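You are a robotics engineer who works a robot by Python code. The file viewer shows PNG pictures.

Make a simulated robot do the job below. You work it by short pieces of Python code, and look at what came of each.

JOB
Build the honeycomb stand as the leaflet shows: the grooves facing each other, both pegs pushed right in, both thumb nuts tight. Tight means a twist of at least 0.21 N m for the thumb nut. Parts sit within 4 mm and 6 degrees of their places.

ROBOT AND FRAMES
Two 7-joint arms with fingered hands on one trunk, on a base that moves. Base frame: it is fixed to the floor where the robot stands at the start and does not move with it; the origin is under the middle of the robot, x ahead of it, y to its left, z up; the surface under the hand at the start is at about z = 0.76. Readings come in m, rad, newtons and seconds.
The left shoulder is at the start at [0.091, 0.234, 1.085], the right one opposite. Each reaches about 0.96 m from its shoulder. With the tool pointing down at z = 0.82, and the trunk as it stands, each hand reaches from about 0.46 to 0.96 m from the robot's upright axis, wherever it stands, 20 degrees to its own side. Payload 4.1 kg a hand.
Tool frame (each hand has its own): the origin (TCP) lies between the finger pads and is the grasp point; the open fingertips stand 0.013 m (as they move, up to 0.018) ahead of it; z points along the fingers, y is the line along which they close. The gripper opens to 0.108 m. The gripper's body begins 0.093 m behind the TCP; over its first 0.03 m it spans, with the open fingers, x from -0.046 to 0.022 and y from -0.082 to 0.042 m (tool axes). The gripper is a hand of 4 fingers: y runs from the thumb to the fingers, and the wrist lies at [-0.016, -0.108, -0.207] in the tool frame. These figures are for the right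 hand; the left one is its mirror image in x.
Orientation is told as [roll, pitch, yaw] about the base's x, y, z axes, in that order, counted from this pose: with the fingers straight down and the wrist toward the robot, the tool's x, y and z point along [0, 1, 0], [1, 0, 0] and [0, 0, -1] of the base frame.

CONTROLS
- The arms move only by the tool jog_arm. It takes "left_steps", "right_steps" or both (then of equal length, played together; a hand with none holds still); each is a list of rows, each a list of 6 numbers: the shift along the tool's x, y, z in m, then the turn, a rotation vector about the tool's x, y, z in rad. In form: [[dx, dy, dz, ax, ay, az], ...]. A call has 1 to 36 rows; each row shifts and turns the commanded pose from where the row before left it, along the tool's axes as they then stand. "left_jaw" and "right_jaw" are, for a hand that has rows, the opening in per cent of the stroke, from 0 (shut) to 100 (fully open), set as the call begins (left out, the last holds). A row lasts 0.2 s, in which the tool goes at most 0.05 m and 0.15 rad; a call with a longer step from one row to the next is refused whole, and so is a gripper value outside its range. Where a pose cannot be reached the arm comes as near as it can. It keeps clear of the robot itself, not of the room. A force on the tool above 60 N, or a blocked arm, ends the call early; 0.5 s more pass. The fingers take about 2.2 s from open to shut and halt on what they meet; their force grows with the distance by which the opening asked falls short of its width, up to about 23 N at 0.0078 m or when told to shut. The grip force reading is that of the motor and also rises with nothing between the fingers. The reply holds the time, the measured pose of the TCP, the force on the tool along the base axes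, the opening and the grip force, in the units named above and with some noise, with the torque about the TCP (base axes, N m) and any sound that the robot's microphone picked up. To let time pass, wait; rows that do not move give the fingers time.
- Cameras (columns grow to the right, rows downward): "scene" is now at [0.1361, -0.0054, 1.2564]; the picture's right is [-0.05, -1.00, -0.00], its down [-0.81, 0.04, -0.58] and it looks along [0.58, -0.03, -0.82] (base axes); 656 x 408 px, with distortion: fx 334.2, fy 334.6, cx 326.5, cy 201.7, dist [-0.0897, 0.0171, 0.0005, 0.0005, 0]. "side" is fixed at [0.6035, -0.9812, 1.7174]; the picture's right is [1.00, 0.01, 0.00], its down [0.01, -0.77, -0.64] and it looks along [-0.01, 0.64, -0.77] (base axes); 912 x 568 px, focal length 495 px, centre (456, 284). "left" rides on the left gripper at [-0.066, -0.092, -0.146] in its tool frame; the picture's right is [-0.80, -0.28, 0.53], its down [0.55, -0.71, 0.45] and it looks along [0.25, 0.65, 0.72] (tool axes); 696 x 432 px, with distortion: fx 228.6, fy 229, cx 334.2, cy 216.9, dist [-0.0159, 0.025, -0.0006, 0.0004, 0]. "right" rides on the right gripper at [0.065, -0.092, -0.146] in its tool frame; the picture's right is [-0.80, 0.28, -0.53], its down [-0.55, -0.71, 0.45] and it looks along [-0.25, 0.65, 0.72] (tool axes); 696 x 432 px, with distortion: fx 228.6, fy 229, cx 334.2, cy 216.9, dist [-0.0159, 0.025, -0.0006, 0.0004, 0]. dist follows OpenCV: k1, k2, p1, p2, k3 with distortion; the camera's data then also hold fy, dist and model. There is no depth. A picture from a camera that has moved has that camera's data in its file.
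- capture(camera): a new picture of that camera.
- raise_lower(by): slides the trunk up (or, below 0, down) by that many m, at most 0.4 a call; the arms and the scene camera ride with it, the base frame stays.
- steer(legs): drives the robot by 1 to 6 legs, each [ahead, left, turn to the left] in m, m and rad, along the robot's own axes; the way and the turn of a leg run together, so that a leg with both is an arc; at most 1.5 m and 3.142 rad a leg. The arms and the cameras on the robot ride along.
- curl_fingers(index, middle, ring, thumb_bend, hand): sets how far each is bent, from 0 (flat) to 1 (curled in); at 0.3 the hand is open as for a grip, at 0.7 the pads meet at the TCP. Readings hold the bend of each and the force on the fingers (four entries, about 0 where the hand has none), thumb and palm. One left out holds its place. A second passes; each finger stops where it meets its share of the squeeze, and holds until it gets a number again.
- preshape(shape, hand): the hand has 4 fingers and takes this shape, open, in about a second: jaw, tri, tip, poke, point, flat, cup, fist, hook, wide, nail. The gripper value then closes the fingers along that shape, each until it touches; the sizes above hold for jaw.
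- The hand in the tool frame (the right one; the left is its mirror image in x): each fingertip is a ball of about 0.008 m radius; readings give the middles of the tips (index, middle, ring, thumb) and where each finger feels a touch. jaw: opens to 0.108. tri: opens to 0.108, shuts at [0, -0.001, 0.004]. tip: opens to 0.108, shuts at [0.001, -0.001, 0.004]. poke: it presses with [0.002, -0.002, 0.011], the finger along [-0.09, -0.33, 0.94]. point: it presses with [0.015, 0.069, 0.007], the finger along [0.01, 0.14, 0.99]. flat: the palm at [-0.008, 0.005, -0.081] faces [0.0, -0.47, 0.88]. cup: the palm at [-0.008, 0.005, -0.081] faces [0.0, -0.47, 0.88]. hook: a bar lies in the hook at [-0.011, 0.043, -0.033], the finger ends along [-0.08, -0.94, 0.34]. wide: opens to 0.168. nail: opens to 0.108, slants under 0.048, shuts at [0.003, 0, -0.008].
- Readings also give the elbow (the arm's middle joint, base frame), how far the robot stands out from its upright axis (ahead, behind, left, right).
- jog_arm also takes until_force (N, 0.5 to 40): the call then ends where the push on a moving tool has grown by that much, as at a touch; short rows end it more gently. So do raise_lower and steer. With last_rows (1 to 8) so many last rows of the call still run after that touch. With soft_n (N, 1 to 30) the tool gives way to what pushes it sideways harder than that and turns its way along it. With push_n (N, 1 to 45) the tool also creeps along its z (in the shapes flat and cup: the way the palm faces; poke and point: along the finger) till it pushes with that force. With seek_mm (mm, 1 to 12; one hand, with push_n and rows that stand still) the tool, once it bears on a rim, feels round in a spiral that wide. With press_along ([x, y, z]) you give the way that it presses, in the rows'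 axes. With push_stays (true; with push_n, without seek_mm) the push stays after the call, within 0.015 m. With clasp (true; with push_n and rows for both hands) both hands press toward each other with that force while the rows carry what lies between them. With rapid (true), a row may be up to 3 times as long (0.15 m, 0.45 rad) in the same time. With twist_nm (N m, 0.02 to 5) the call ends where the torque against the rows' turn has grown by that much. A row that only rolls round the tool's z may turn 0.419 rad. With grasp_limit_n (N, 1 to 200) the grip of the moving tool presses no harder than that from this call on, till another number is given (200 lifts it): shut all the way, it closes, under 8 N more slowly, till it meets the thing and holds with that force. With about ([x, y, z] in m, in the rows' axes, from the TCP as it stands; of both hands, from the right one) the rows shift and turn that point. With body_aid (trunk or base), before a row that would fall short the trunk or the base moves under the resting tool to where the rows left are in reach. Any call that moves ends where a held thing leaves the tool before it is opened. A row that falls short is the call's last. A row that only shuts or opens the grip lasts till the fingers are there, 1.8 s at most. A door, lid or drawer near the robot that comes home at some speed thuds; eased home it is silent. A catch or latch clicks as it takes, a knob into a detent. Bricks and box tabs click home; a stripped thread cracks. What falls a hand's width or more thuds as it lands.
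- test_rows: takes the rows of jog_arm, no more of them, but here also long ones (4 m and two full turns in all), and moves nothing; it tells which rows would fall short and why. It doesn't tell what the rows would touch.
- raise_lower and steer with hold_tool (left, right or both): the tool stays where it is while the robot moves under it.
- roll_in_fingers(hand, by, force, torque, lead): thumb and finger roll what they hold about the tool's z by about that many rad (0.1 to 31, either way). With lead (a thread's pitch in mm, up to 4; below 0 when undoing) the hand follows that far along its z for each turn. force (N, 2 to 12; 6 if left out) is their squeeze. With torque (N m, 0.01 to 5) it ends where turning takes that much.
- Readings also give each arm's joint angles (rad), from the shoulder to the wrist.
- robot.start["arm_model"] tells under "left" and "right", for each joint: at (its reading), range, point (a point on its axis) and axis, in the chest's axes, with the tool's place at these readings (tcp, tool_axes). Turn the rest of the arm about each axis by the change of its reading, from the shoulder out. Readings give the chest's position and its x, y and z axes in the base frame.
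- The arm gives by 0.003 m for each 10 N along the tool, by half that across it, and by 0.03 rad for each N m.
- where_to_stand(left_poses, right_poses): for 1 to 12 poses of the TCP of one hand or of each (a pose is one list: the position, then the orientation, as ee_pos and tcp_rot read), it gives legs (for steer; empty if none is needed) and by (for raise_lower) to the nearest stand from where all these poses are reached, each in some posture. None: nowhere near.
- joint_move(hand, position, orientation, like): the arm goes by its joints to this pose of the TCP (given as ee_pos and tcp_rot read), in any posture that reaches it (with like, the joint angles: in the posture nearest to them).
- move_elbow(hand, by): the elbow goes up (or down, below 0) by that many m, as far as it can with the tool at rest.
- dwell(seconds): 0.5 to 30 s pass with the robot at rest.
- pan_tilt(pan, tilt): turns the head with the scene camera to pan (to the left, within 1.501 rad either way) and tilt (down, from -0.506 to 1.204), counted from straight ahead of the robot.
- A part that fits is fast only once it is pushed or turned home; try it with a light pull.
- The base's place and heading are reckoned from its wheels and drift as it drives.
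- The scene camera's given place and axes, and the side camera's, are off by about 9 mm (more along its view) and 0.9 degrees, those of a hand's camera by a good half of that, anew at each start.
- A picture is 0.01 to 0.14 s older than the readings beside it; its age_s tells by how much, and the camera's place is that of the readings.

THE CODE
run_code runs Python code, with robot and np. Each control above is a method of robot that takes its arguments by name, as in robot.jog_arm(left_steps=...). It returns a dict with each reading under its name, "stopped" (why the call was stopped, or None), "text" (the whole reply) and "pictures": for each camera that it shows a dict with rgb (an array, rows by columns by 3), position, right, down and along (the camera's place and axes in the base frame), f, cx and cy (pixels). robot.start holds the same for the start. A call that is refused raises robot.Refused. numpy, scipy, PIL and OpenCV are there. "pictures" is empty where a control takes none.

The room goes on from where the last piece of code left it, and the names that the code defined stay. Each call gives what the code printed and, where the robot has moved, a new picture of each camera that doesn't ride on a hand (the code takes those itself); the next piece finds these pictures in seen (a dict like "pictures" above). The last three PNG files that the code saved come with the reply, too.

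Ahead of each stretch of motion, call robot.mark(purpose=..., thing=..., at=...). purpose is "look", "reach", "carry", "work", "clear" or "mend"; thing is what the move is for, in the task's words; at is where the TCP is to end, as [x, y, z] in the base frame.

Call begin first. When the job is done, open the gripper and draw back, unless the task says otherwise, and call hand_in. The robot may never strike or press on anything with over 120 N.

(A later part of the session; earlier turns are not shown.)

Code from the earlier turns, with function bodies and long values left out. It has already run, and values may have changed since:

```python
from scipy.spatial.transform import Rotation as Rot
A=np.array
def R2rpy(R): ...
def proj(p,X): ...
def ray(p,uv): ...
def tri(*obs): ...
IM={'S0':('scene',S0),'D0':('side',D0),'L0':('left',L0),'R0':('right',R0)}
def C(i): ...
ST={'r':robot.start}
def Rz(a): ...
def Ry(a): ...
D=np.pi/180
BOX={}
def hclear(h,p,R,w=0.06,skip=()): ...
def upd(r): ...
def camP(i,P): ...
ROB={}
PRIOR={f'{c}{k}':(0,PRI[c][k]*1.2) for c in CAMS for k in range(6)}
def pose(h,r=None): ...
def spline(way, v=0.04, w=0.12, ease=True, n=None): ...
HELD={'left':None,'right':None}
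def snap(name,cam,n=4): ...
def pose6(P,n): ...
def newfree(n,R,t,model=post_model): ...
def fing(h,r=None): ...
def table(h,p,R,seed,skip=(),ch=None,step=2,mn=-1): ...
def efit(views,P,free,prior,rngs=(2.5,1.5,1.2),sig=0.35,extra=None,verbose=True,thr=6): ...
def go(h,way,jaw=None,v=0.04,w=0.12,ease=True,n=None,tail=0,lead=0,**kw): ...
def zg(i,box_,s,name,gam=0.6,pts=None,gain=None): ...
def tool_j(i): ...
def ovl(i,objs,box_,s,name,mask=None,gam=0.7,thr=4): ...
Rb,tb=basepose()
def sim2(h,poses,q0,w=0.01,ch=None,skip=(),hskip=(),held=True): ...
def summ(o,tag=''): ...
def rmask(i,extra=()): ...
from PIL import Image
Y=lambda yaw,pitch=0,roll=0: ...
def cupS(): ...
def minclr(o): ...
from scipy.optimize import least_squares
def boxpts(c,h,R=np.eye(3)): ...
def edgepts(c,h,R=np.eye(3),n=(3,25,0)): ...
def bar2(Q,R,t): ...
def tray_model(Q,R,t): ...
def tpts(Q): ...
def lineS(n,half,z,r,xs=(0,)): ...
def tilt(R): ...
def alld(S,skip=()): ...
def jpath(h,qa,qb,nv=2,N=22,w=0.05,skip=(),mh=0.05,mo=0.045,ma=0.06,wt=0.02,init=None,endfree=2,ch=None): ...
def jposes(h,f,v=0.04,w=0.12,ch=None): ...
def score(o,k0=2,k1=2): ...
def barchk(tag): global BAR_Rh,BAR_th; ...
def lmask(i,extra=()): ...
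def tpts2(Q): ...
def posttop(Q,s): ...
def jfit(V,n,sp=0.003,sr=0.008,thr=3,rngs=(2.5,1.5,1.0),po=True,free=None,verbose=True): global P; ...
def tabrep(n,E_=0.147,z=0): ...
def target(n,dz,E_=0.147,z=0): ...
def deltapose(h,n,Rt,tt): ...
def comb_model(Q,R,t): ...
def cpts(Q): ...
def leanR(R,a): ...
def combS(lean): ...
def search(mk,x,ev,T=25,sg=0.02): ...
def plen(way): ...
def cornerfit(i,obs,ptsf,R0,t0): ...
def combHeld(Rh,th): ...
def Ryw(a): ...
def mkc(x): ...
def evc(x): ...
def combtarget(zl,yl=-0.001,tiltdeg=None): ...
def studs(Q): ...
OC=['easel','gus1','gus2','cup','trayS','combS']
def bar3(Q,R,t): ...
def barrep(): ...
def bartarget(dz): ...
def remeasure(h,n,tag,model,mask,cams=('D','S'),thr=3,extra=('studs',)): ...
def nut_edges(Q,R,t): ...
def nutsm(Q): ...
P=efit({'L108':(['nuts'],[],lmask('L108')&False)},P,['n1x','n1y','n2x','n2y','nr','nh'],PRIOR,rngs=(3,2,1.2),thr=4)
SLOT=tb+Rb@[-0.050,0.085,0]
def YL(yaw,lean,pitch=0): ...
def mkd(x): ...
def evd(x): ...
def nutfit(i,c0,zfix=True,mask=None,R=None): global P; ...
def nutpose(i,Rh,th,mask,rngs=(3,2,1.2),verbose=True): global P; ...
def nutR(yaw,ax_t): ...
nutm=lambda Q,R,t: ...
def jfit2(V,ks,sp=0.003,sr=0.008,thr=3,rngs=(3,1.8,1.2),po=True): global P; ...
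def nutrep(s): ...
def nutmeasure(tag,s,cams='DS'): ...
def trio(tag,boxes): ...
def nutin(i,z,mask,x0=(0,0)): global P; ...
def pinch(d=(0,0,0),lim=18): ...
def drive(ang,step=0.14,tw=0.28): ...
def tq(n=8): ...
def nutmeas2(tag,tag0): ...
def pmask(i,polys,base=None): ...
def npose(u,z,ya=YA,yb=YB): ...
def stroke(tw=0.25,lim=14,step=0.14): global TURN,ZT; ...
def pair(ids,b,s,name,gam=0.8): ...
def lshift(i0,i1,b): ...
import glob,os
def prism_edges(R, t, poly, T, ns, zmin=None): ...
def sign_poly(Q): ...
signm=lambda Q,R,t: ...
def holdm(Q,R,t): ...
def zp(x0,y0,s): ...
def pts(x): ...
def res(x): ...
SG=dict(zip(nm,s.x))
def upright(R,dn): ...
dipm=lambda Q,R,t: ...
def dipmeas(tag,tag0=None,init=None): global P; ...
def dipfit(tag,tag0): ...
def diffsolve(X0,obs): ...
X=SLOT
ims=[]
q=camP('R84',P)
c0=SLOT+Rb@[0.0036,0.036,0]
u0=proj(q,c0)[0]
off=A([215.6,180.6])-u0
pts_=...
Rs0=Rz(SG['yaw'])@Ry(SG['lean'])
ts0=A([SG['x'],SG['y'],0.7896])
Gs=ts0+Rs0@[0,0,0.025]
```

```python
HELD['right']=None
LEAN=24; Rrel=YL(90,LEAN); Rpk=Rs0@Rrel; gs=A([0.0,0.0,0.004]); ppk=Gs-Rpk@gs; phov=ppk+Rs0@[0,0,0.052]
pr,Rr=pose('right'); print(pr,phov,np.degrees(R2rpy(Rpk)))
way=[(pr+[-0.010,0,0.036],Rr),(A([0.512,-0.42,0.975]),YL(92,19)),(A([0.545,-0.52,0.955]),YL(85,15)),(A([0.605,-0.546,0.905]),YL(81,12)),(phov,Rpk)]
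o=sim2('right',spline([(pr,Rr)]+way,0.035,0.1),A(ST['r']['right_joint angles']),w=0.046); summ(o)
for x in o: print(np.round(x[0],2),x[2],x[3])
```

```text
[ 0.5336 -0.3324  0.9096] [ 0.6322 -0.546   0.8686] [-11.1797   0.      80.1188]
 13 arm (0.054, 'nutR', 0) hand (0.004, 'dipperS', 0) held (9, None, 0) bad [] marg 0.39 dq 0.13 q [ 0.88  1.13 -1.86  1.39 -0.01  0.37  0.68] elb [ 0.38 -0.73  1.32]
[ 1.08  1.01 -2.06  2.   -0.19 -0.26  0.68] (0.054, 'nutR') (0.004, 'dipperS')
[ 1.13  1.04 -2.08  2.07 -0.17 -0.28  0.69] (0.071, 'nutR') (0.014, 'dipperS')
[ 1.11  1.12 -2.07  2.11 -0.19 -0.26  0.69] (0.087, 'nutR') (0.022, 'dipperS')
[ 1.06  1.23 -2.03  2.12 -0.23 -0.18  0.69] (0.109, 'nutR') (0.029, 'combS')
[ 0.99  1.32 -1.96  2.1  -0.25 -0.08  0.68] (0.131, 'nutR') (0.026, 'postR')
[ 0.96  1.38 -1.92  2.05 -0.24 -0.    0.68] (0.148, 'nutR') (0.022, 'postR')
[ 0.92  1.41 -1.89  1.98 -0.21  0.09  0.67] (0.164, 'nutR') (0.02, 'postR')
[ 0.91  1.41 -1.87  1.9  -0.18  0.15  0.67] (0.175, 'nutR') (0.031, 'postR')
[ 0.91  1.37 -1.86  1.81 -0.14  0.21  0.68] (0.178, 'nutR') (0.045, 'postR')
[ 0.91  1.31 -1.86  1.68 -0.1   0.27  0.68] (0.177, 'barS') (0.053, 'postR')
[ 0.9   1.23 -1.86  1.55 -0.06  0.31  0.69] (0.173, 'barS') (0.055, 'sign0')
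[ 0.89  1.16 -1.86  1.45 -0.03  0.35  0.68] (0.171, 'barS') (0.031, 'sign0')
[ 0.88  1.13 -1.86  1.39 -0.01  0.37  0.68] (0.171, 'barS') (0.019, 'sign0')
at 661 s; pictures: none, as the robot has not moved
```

```python
pr,Rr=pose('right')
robot.mark(purpose='clear',thing='dipper',at=[0.52,-0.335,0.95])
way=[(pr+[-0.010,0,0.036],Rr),(A([0.506,-0.425,0.975]),YL(92,19)),(A([0.532,-0.53,0.955]),YL(85,15)),(A([0.605,-0.55,0.905]),YL(81,12)),(phov,Rpk)]
ps=spline([(pr,Rr)]+way,0.035,0.1); o=sim2('right',ps,A(ST['r']['right_joint angles']),w=0.046); summ(o[3:])
r=go('right',way,jaw=42,v=0.035,w=0.1,lead=4)
robot.mark(purpose='reach',thing='HONEY sign',at=[float(x) for x in ppk])
r=upd(robot.preshape(shape='tip',hand='right')); print(r['stopped'],r['time']); fing('right')
for c,n in zip('RLDS',('right','left','side','scene')): snap(c+'150',n,8)
zg('R150',(220,170,420,370),5,'a1.png',gam=0.8)
trio('150',[('L',(545,0,595,50),10),('D',(410,270,450,332),9),('S',(355,240,400,295),10)])
```

```text
10 arm (0.113, 'easel', 0) hand (0.019, 'sign0', 9) held (9, None, 0) bad [] marg 0.38 dq 0.14 q [ 0.87  1.13 -1.85  1.39 -0.03  0.37  0.69] elb [ 0.38 -0.73  1.32]
  go right 17 rows; stopped None err [ 1.8  0.4 -0. ] [-0.1 -0.   0.4] F [-0.4, 0.0, 0.0] w 0.0453 q [0.897, 1.133, -1.878, 1.407, 0.0, 0.358, 0.663] elb [0.3753, -0.7321, 1.3281]  clr (0.17, 'barS')
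None 666.9
   tips [[0.0004, 0.0598, 0.0034], [-0.0101, -0.0043, -0.0457], [-0.0277, -0.0079, -0.0549], [-0.0069, -0.0601, 0.0013]] 
   touch None ff [0.0, 0.0, 0.0, 0.0, 0.1, 0.0] w 0.1038 g 0.1 F [0.3, 0.2, 0.2] T [-0.01, -0.04, -0.01]
at 667 s; pictures: scene, side, a1.png, a.png, b.png
```

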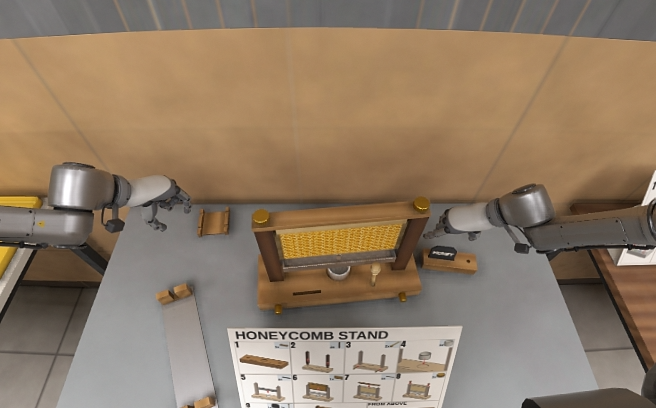

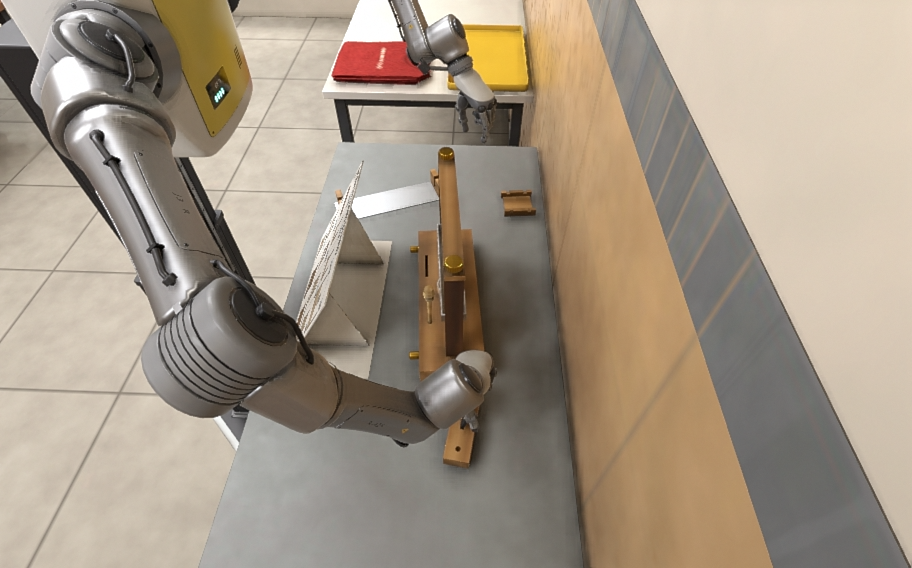

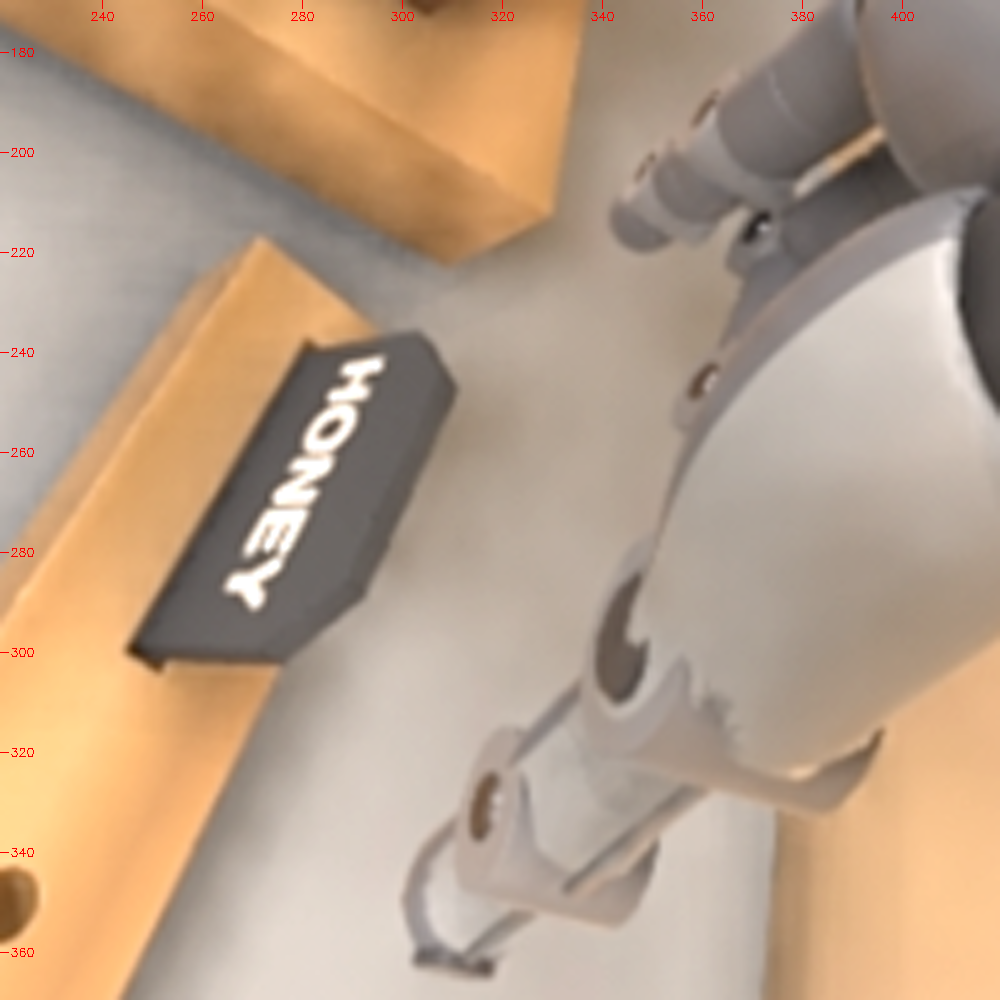

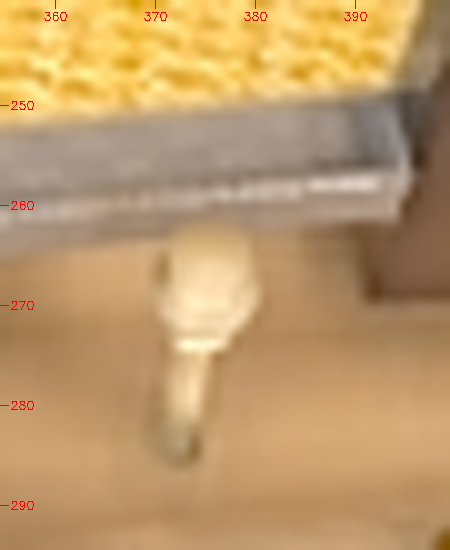

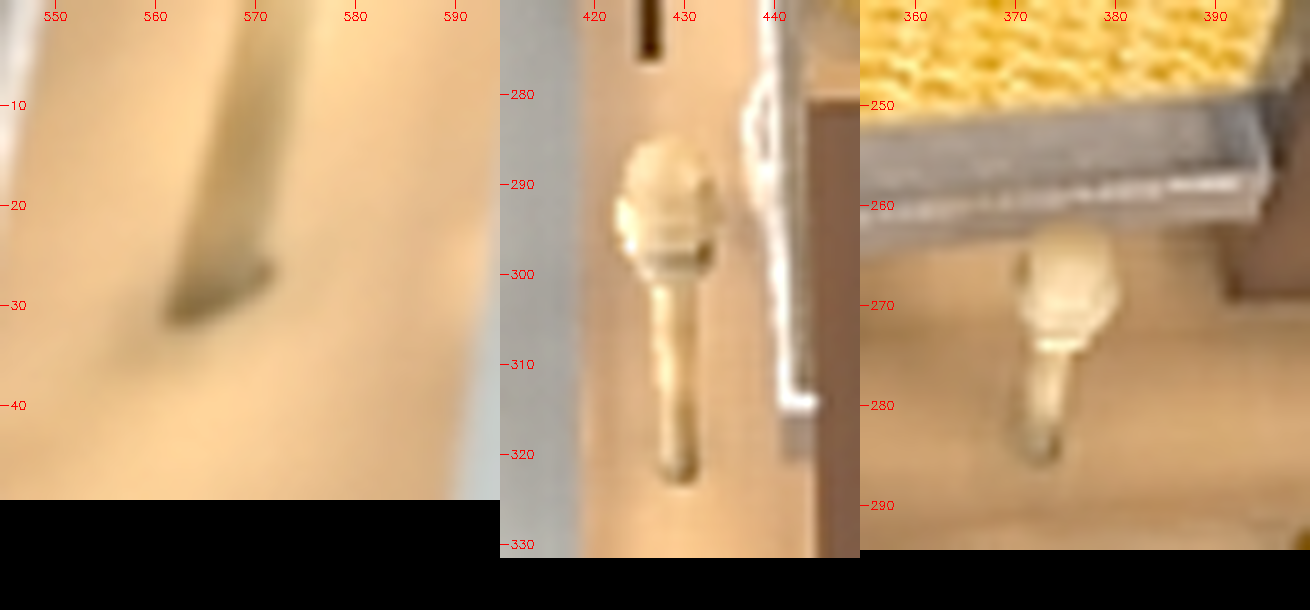

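```python
def rmaskT(i,extra=()):
    return rmask(i,extra=list(extra)+[[(338,205),(372,178),(400,160),(400,260),(352,262),(356,228)],[(298,345),(316,312),(340,300),(400,300),(400,345),(318,368),(298,368)]])
for c in 'RLDS':
    for k in range(6): P[f'j{c}150_{k}']=P.get(f'j{c}148_{k}',0.) if c!='R' else 0.
OBb=['based','PoL','PoR','hold']
mR=rmaskT('R150',extra=[[(240,300),(280,234),(315,232),(315,250),(296,294),(278,306),(248,308)]])
jfit2({'R150':(OBb,OC,mR),'L150':(OBb[:3],OC,lmask('L150')),'D150':(OBb[:3],OC),'S150':(OBb,OC)},[],po=False,rngs=(3,1.5))
cR,cL,cD,cS=[camP(c+'150',P) for c in 'RLDS']
print('dipper head',tri((cD,(428,292.8)),(cS,(375.2,268.2))),'R px',proj(cR,[0.536,-0.338,0.91]))
P.update(sW=SG['W'],sT=SG['T'],sHs=SG['Hs'],sHt=SG['Ht'],sWt=SG['Wt'],sD=0.0)
ksS=newfree('sign',Rs0,ts0,signm)
ovl('R150',['sign','hold'],(230,215,330,320),9,'a1.png')
u,v=proj(cR,[0.536,-0.338,0.88])[0]
zg('R150',(max(0,int(u)-60),max(0,int(v)-50),int(u)+60,int(v)+50),7,'a2.png',gam=0.8)
```

```text
{'R150': (359, 0.19), 'L150': (249, 0.16), 'D150': (309, 0.16), 'S150': (492, 0.14)}

{'R150': [1.7, -1.3, 0.6, 1.9, -2.7, 0.6], 'L150': [0.8, -0.4, 0.7, 1.5, 1.4, -0.9], 'D150': [5.2, -3.0, -1.7, -2.2, -4.3, -1.0], 'S150': [-2.8, -0.3, 0.5, 0.3, 2.2, -3.8]}
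dipper head (array([ 0.5366, -0.3321,  0.9075]), [array([-0.1,  0.1]), array([-0.1, -0.1])]) R px [[326.9002  22.6264]]
at 667 s; pictures: a1.png, a2.png
```

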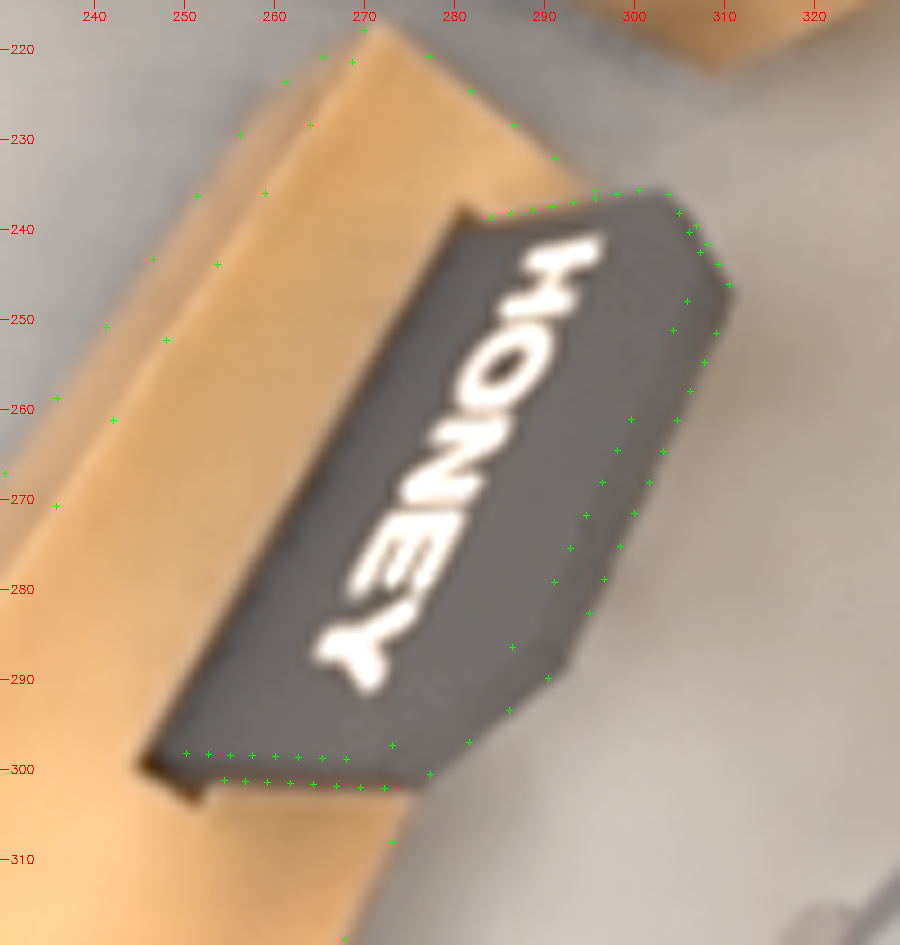

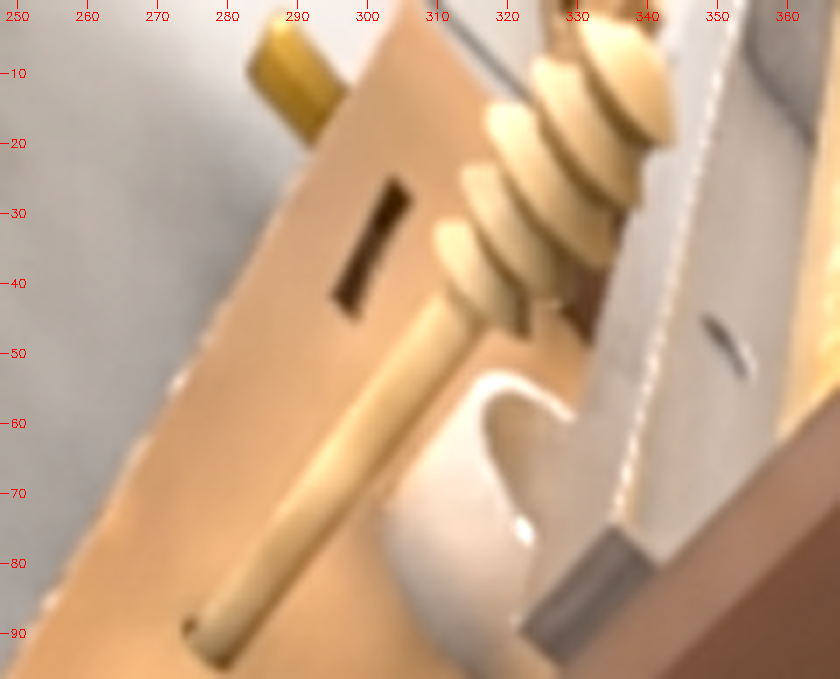

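```python
print('dipper head',tri((cD,(428,292.8)),(cS,(375.2,268.2)),(cR,(325.8,26))),'foot',tri((cD,(429.3,321.3)),(cS,(372.5,284)),(cR,(277.3,92))))
mS_=rmaskT('R150',extra=[[(283,238),(300,238),(301,246),(276,296),(260,296),(258,286)],[(240,298),(279,234),(286,238),(250,304)]])
V={'R150':(['sign','based','PoR','hold'],OC,mS_)}
PRIOR['sign_b']=(0,0.01); PRIOR['sign_c']=(0,0.005); PRIOR['sign_x']=(ts0[0],0.001); PRIOR['sign_y']=(ts0[1],0.001)
jfit2(V,['sign_x','sign_y','sign_b','sign_c'],po=False,rngs=(1.5,1.0))
Rs1,ts1=pose6(P,'sign'); print(Rs1[:,2],ts1)
pj,Rj=tool_j('R150'); p,R=pose('right'); print('tool_j - reported',np.round((pj-p)*1e3,1),np.round(Rot.from_matrix(Rj@R.T).as_rotvec()/D,2))
gs=A([-0.0019,0,0.0033]); u=A([0.05,1,0.015]); u/=np.linalg.norm(u); Qt=Rot.from_rotvec(np.cross(u,[0,1,0])).as_matrix()
Rrel=YL(90,LEAN)@Qt; print(Rrel@u)
Rt=Rs1@Rrel; pt=ts1+Rs1@[0,0,0.026]-Rt@gs
# same relative move from the reported pose
R1=R@Rj.T@Rt; p1=p+R@Rj.T@(pt-pj)
o=sim2('right',spline([(p,R),(p1,R1)],0.015,0.05),A(ST['r']['right_joint angles']),w=0.086,hskip=('sign0',)); summ(o)
r=go('right',[(p1,R1)],jaw=82,v=0.014,w=0.05,tail=1); fing('right')
snap('R151','right',8); zg('R151',(240,180,400,360),6,'a1.png',gam=0.8)
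```

```text
dipper head (array([ 0.5369, -0.3319,  0.906 ]), [array([0.1, 0.5]), array([-0.2,  0. ]), array([ 0.4, -0.9])]) foot (array([ 0.5361, -0.338 ,  0.8117]), [array([0.2, 0.2]), array([-0.1,  0. ]), array([-0. , -0.5])])
{'R150': (400, 0.17)}
sign_x=0.6167(0.3) sign_y=-0.5435(0.1) sign_b=-0.0035(7.5) sign_c=0.0028(3.6)
{'R150': [1.7, -1.3, 0.6, 1.7, -2.9, 0.6]}
[ 0.2152 -0.0375  0.9758] [ 0.6167 -0.5435  0.7896]
tool_j - reported [-0.2 -0.3 -0.2] [-0.04  0.16  0.14]
[-0.  1. -0.]
 6 arm (0.157, 'sign0', 5) hand (0.018, 'holder', 5) held (9, None, 0) bad [] marg 0.70 dq 0.04 q [ 0.74  1.05 -1.76  1.3   0.06  0.35  0.56] elb [ 0.36 -0.72  1.28]
  go right 7 rows; stopped None err [ 0.3 -2.3 -0.6] [-0.   0.5  0.1] F [-0.4, 0.0, -0.3] w 0.0899 q [0.744, 1.059, -1.765, 1.311, 0.056, 0.354, 0.576] elb [0.3582, -0.7281, 1.277]  clr (0.16, 'sign0')
   tips [[-0.001, 0.0521, 0.0044], [-0.0094, -0.004, -0.0505], [-0.0273, -0.0087, -0.06], [-0.0059, -0.0522, 0.0036]] 
   touch None ff [0.1, 0.1, 0.0, 0.0, 0.1, 0.1] w 0.0899 g 0.1 F [-0.4, 0.0, -0.3] T [0.04, 0.02, 0.01]
at 669 s; pictures: scene, side, a1.png
```

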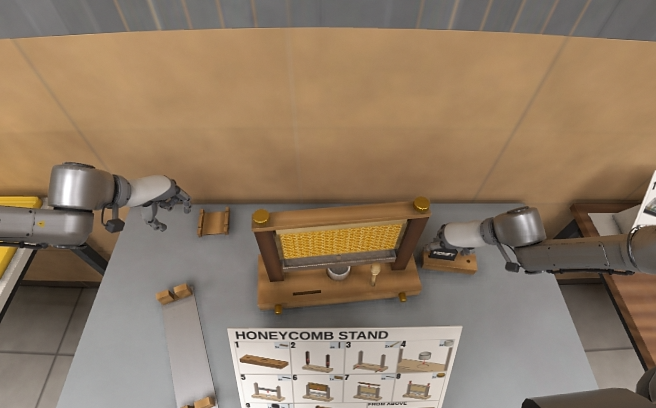

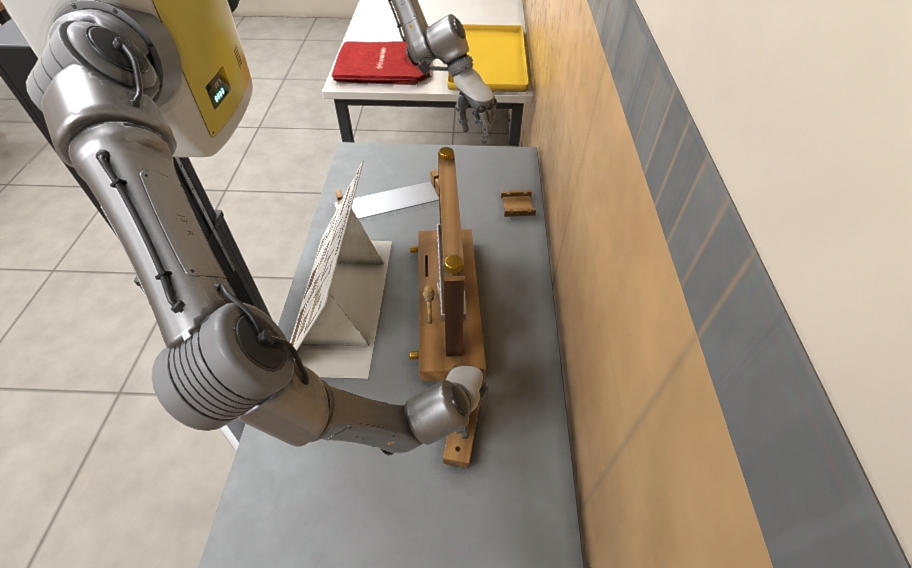

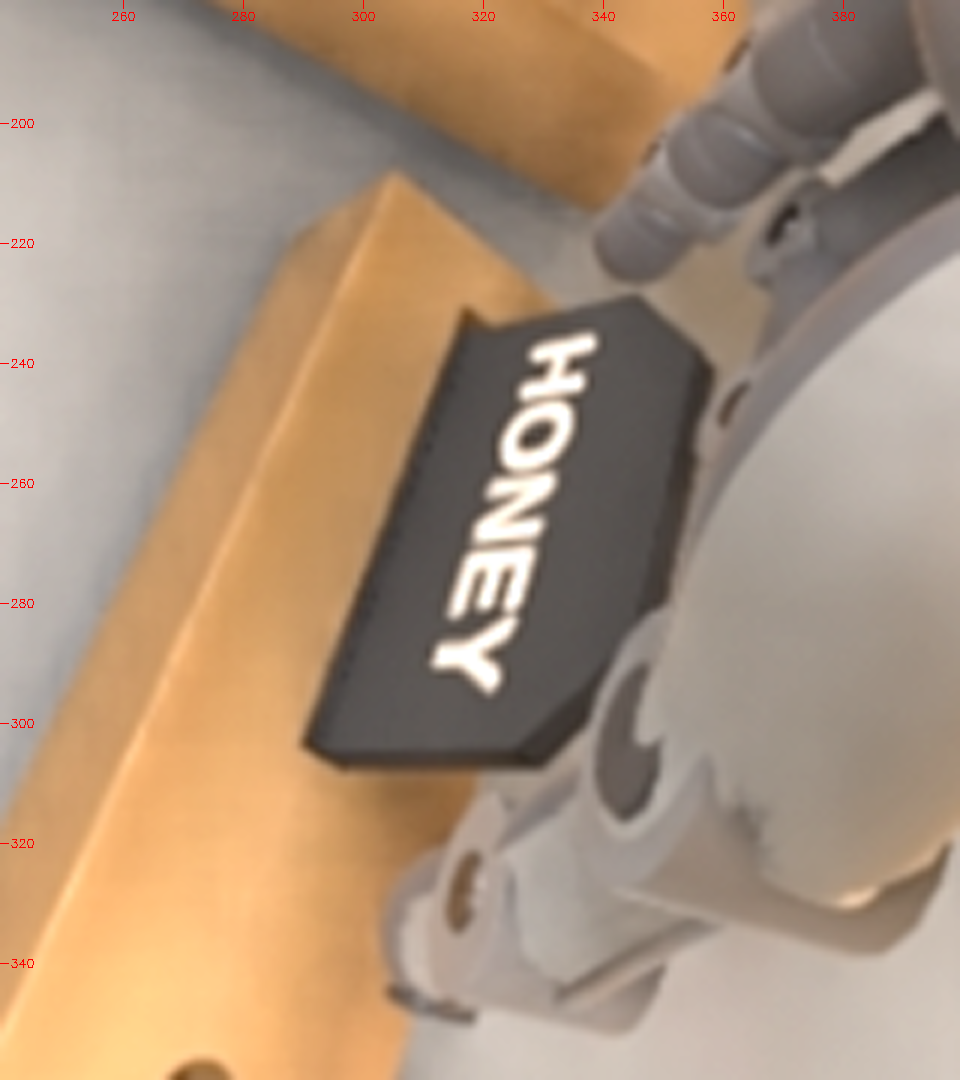

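```python
for k in range(6): P[f'jR151_{k}']=P[f'jR150_{k}']
def rmaskS(i,extra=()):
    return rmask(i,extra=list(extra)+[[(334,215),(372,178),(400,160),(400,260),(356,262),(360,232),(340,230)],[(300,335),(318,309),(340,306),(400,300),(400,345),(345,356),(300,350)]])
txt=[(326,235),(341,233),(325,298),(309,293)]
mS_=rmaskS('R151',extra=[txt,[(286,303),(316,228),(323,233),(296,310)]])
V={'R151':(['sign','based','PoR','hold'],OC,mS_),'R150':V['R150']}
jfit2(V,['sign_x','sign_y','sign_b','sign_c'],po=False,rngs=(3,1.5,1.0))
Rs1,ts1=pose6(P,'sign'); pj,Rj=tool_j('R151'); c5=camP('R151',P)
cI,cT=A([0.0,0.043,0.004]),A([-0.0043,-0.043,0.003])
for n_,x in (('index',cI),('thumb',cT)): print(n_,np.round(Rs1.T@(pj+Rj@x-ts1)*1e3,1))
tips=A(ST['r']['right_fingertips'])
ovl('R151',['sign','hold'],(280,200,380,350),6,'a1.png',mask=mS_)
def ballring(c,r,q):
    v=c-A(q['position']); v/=np.linalg.norm(v); a=np.cross(v,[0,0,1]); a/=np.linalg.norm(a); b=np.cross(v,a); t=np.linspace(0,2*np.pi,20)[:,None]; return c+r*(np.cos(t)*a+np.sin(t)*b)
zg('R151',(280,200,380,350),6,'a2.png',gam=0.8,pts=np.concatenate([proj(c5,ballring(pj+Rj@tips[k],0.008,c5)) for k in (0,3)]))
Image.fromarray(np.hstack([np.array(Image.open('a1.png')),np.array(Image.open('a2.png'))])).save('a1.png'); os.remove('a2.png')
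```

```text
{'R151': (289, 0.25), 'R150': (399, 0.17)}
sign_x=0.6168(0.3) sign_y=-0.5434(0.1) sign_b=-0.0039(7.3) sign_c=-0.0010(3.7)
{'R151': [0.7, -0.2, 0.8, 4.5, -3.1, 1.4], 'R150': [1.9, -1.5, 0.6, 1.2, -3.5, 0.6]}
index [ 0.1 41.6 25.6]
thumb [  0.7 -44.5  25.3]
at 669 s; pictures: a1.png
```

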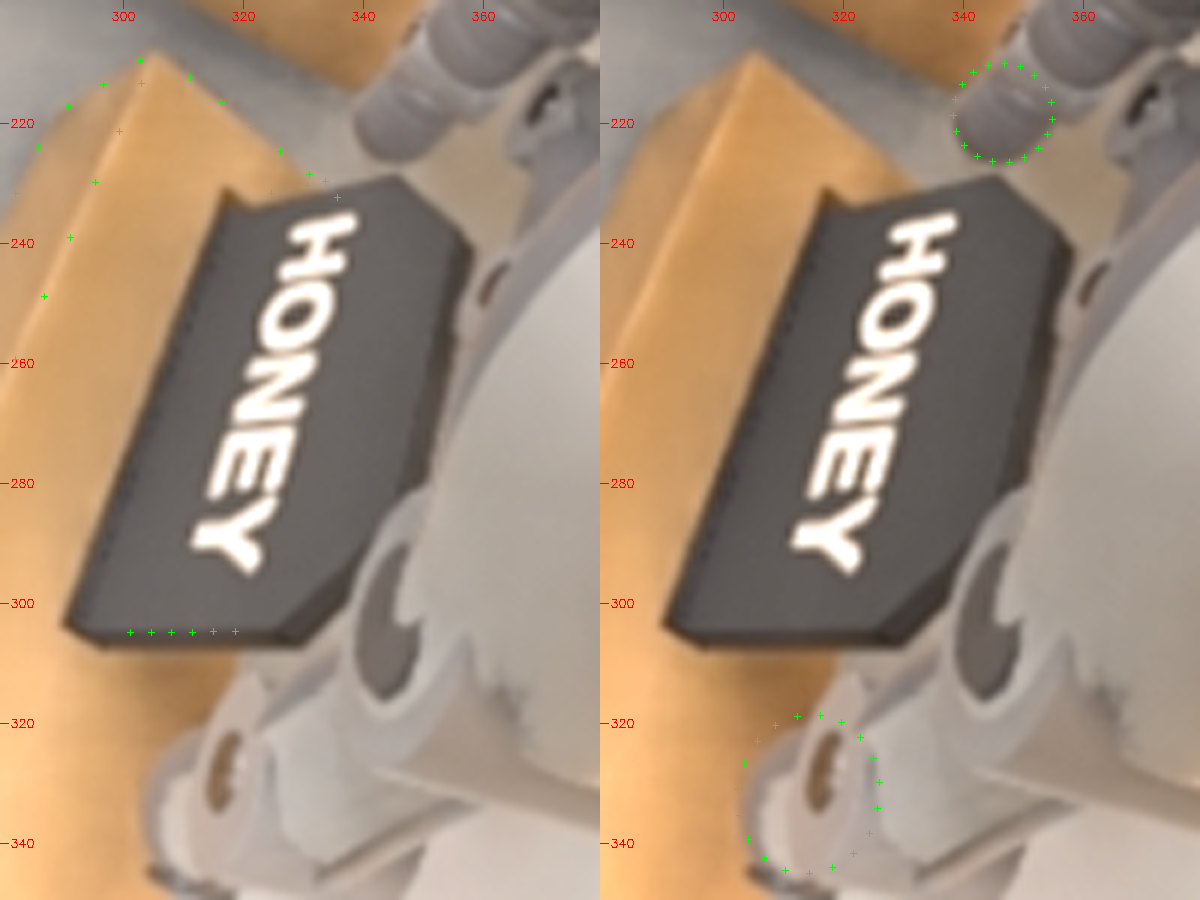

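```python
def signpts(R,t,dep=0.0):
    o={}
    for a,(w,h) in dict(s=(SG['W'],SG['Hs']),t=(SG['Wt'],SG['Ht']),b=(SG['W'],-dep)).items():
        for b,sb in dict(L=1,R=-1).items():
            for c,sc in dict(f=-1,b=1).items(): o[a+b+c]=t+R@[sc*SG['T']/2,sb*w/2,h]
    return o
sp=signpts(Rs1,ts1); ob={'sLf':(345.3,228.6),'tLb':(358.2,241.5),'sRf':(326.8,304.5),'sRb':(330.4,307.5)}
err={k:np.round(A(v)-proj(c5,sp[k])[0],1) for k,v in ob.items()}; print(err)
if max(np.abs(e).max() for e in err.values())<1.8:
    r=upd(robot.jog_arm(right_steps=[[0,0.0012,0,0,0,0]]+[[0]*6]*7,right_jaw=0,grasp_limit_n=5)); print(r['stopped'],r['time'],r.get('sound'),r['right_ee_pos']); fing('right')
    snap('R152','right',8); pair(['R151','R152'],(280,200,380,350),6,'a1.png',gam=0.8)
```

```text
{'sLf': array([-1.5,  1.9]), 'tLb': array([-1.5,  2.1]), 'sRf': array([0.3, 3.2]), 'sRb': array([-0.2,  2.8])}
at 669 s; pictures: none, as the robot has not moved
```

```python
zg('R151',(280,200,370,320),10,'a1.png',gam=0.55)
def handmask(i,polys): return pmask(i,polys)
HANDS=[[(336,212),(350,195),(372,176),(385,155),(430,150),(696,230),(696,432),(420,432),(395,340),(345,356),(300,350),(300,328),(318,309),(334,308),(343,284),(351,277),(355,256),(360,240),(362,225),(352,226),(343,229),(336,225)]]
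m151=handmask('R151',HANDS+[txt,[(286,303),(316,228),(323,233),(296,310)]])
for k in range(6): P[f'jR151_{k}']=0.
V={'R151':(['sign','based','PoR','hold'],OC,m151)}
jfit2(V,[],po=False,rngs=(5,3,1.5,1.0))
c5=camP('R151',P); err={k:np.round(A(v)-proj(c5,sp[k])[0],1) for k,v in ob.items()}; print(err)
pj,Rj=tool_j('R151')
for n_,x in (('index',cI),('thumb',cT)): print(n_,np.round(Rs1.T@(pj+Rj@x-ts1)*1e3,1))
ovl('R151',['sign','hold','based'],(240,170,380,370),5,'a2.png',mask=m151)
```

```text
{'R151': (317, 0.25)}

{'R151': [0.8, -0.3, 0.8, 4.4, -3.4, 1.4]}
{'sLf': array([-1.5,  1.9]), 'tLb': array([-1.4,  2.1]), 'sRf': array([0.4, 3.2]), 'sRb': array([-0.1,  2.8])}
index [ 0.  41.6 25.7]
thumb [  0.7 -44.5  25.4]
at 669 s; pictures: a1.png, a2.png
```

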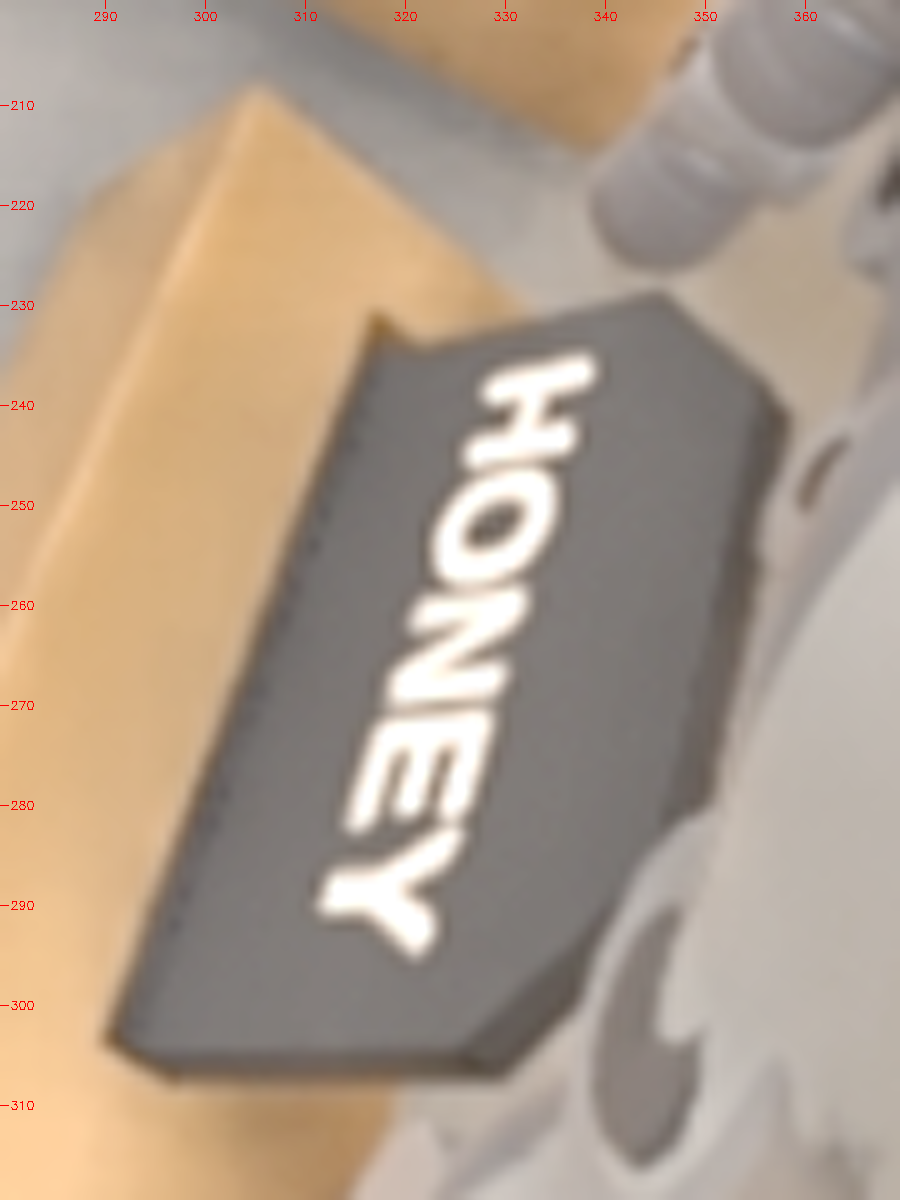

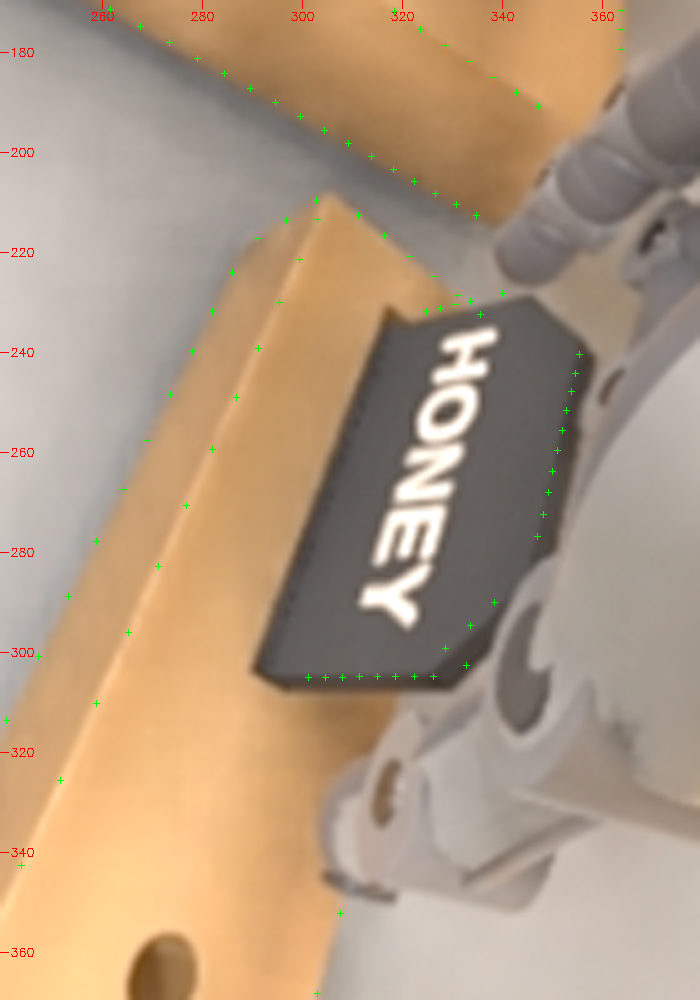

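```python
ob={'sLf':(345.4,228.5),'tLb':(358.4,241.8),'sRf':(326.5,304.7),'sRb':(330.3,307.4)}
def res(x):
    R=Rs1@Rot.from_rotvec(x[3:]).as_matrix(); t=ts1+Rs1@x[:3]; sp=signpts(R,t)
    return np.r_[np.concatenate([(proj(c5,sp[k])[0]-A(v))/0.3 for k,v in ob.items()]),x[:3]/[0.0007,0.003,0.0005],x[3:]/[0.005,0.05,0.01]]
s=least_squares(res,np.zeros(6),x_scale=0.001); print(np.round(s.x*1e3,1),np.round(s.fun,1))
Rs2=Rs1@Rot.from_rotvec(s.x[3:]).as_matrix(); ts2=ts1+Rs1@s.x[:3]
ks=newfree('sign',Rs2,ts2,signm)
for k,sd in zip(ks,(0.0007,0.001,0.0005,0.005,0.02,0.01)): PRIOR[k]=(P[k],sd)
rb=ROB.pop('R151'); P=efit({'R151':(['sign'],[],m151)},P,ks,PRIOR,rngs=(1.2,1.0),thr=3); ROB['R151']=rb
Rs2,ts2=pose6(P,'sign'); print(np.degrees(np.arccos(Rs2[2,2])))
for n_,x in (('index',cI),('thumb',cT)): print(n_,np.round(Rs2.T@(pj+Rj@x-ts2)*1e3,1))
ovl('R151',['sign'],(280,200,370,320),8,'a2.png',mask=m151)
snap('S151','scene',8); zg('S151',(415,215,485,280),12,'a1.png',gam=0.6)
```

```text
[-0.  -1.9 -0.7 -6.9 22.9 14.6] [ 0.8  0.1  1.2 -0.8 -1.  -0.8 -0.1  1.2 -0.1 -0.6 -1.4 -1.4  0.5  1.5]
{'R151': (39, 0.07)}
sign_x=0.6164(0.4) sign_y=-0.5455(0.2) sign_z=0.7893(0.3) sign_a=0.0003(4.3) sign_b=-0.0229(10.0) sign_c=-0.0045(4.9)
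12.622095722032109
index [ 0.5 43.7 26. ]
thumb [  0.2 -42.4  25.6]
at 669 s; pictures: a2.png, a1.png
```

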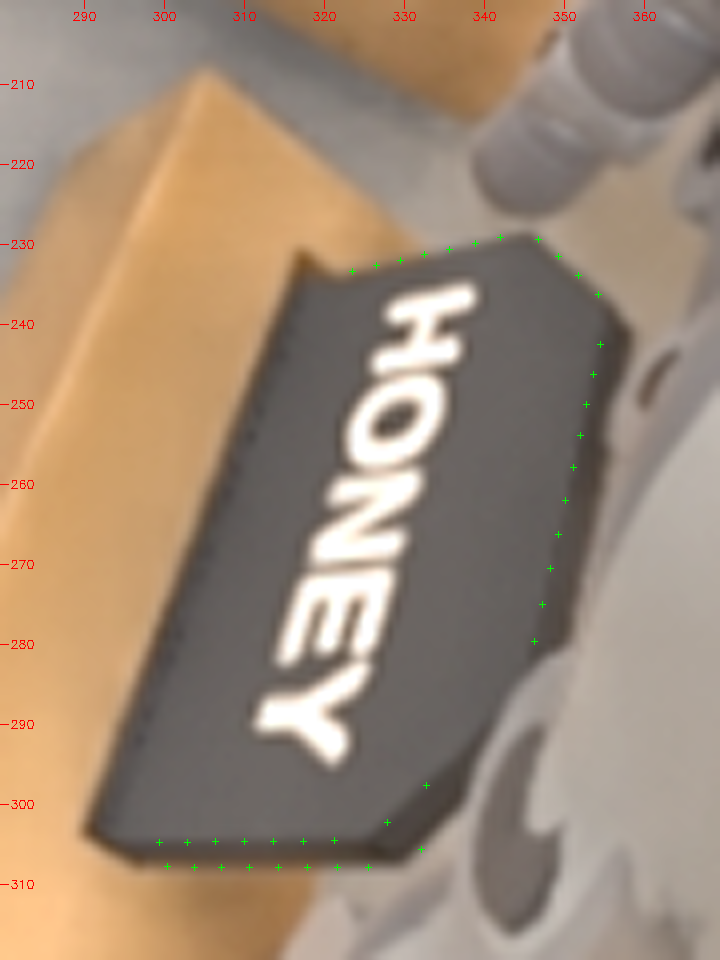

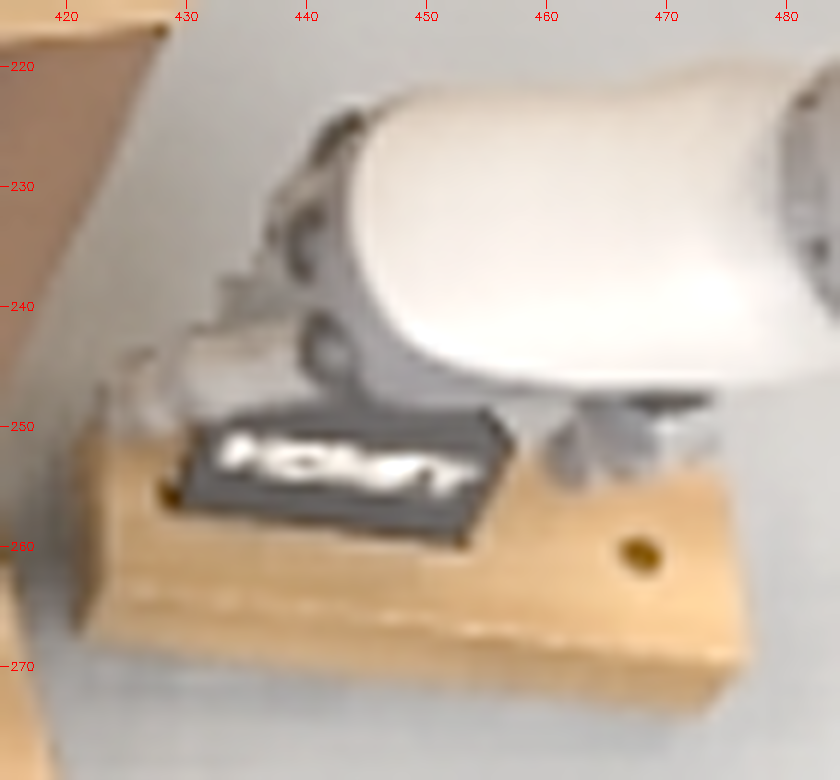

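```python
def ontool(i,uv,x):
    q=camP(i,P); pj,Rj=tool_j(i); o=Rj.T@(A(q['position'])-pj); v=Rj.T@ray(q,uv); return o+v*(x-o[0])/v[0]
for i,uvs in (('R150',[(371.5,215),(360.5,246)]),('R151',[(370,217),(361.3,247)])):
    print(i,[np.round(ontool(i,uv,-0.003)*1e3,1) for uv in uvs])
sp=signpts(Rs2,ts2); print({k:np.round(Rj.T@(v-pj)*1e3,1) for k,v in sp.items() if k[0]=='t'})
pair(['R150','R151'],(335,195,400,275),10,'a1.png',gam=0.7)
```

```text
R150 [array([ -3. ,  32.4, -36. ]), array([ -3. ,   3.4, -31.9])]
R151 [array([ -3. ,  31.1, -34.6]), array([ -3. ,   1.8, -33.4])]
{'tLf': array([ -5.9,  21.7, -15.3]), 'tLb': array([-10.9,  21.9, -13.2]), 'tRf': array([ -8.4, -21.9, -16. ]), 'tRb': array([-13.3, -21.7, -13.8])}
at 669 s; pictures: a1.png
```

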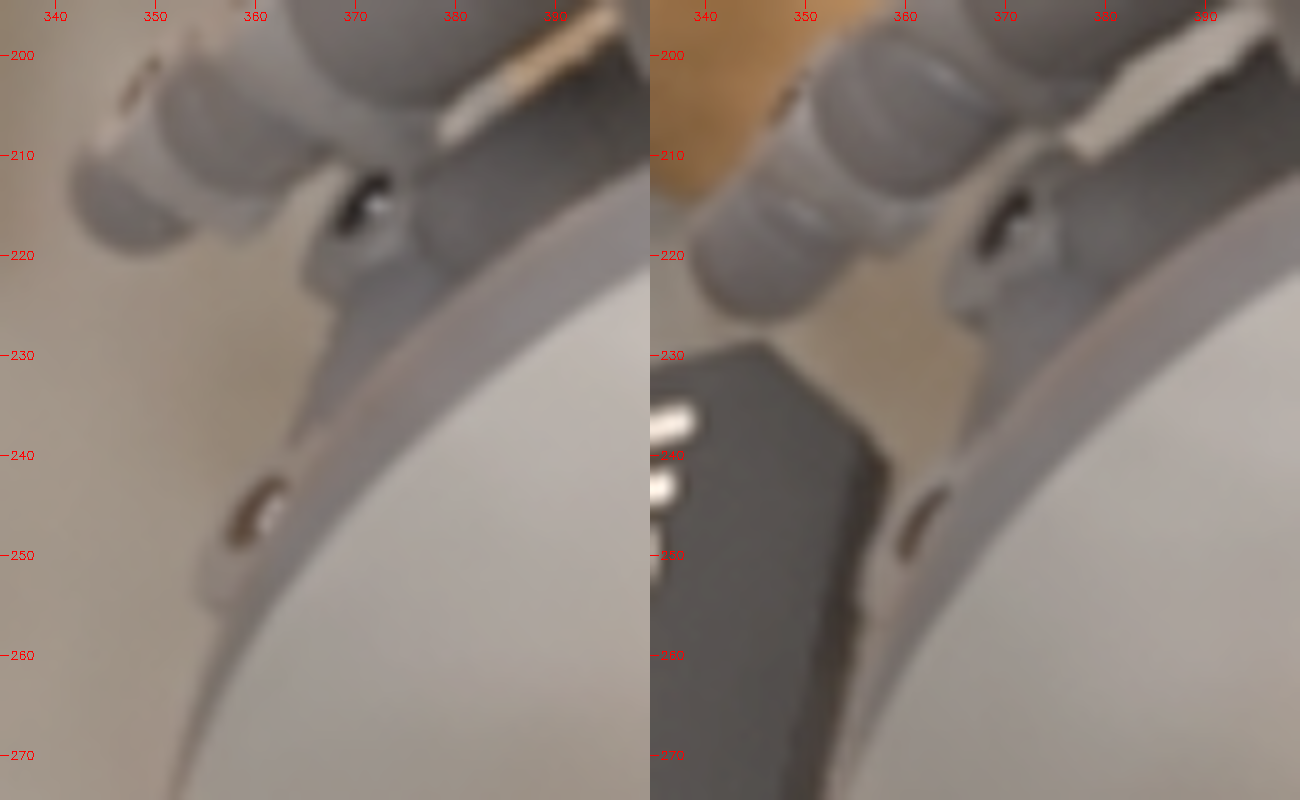

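```python
r=upd(robot.jog_arm(right_steps=[[0]*6]*8,right_jaw=0,grasp_limit_n=5)); print(r['stopped'],r['time'],r.get('sound'),r['right_ee_pos']); fing('right')
snap('R152','right',8); pair(['R151','R152'],(280,200,380,350),6,'a1.png',gam=0.7)
```

```text
None 671.3 None [0.6205, -0.5462, 0.8176]
   tips [[-0.0002, 0.0396, 0.0036], [-0.0089, -0.0027, -0.0607], [-0.0266, -0.0059, -0.0685], [-0.0042, -0.0421, 0.0028]] 
   touch [[-0.0003, 0.0349, 0.0041], None, None, [-0.0046, -0.035, 0.0026]] ff [4.2, 0.0, 0.1, 0.0, 4.1, 0.1] w 0.0685 g 4.2 F [0.04, 0.16, 0.07] T [0.05, -0.02, 0.0]
at 671 s; pictures: scene, side, a1.png
```

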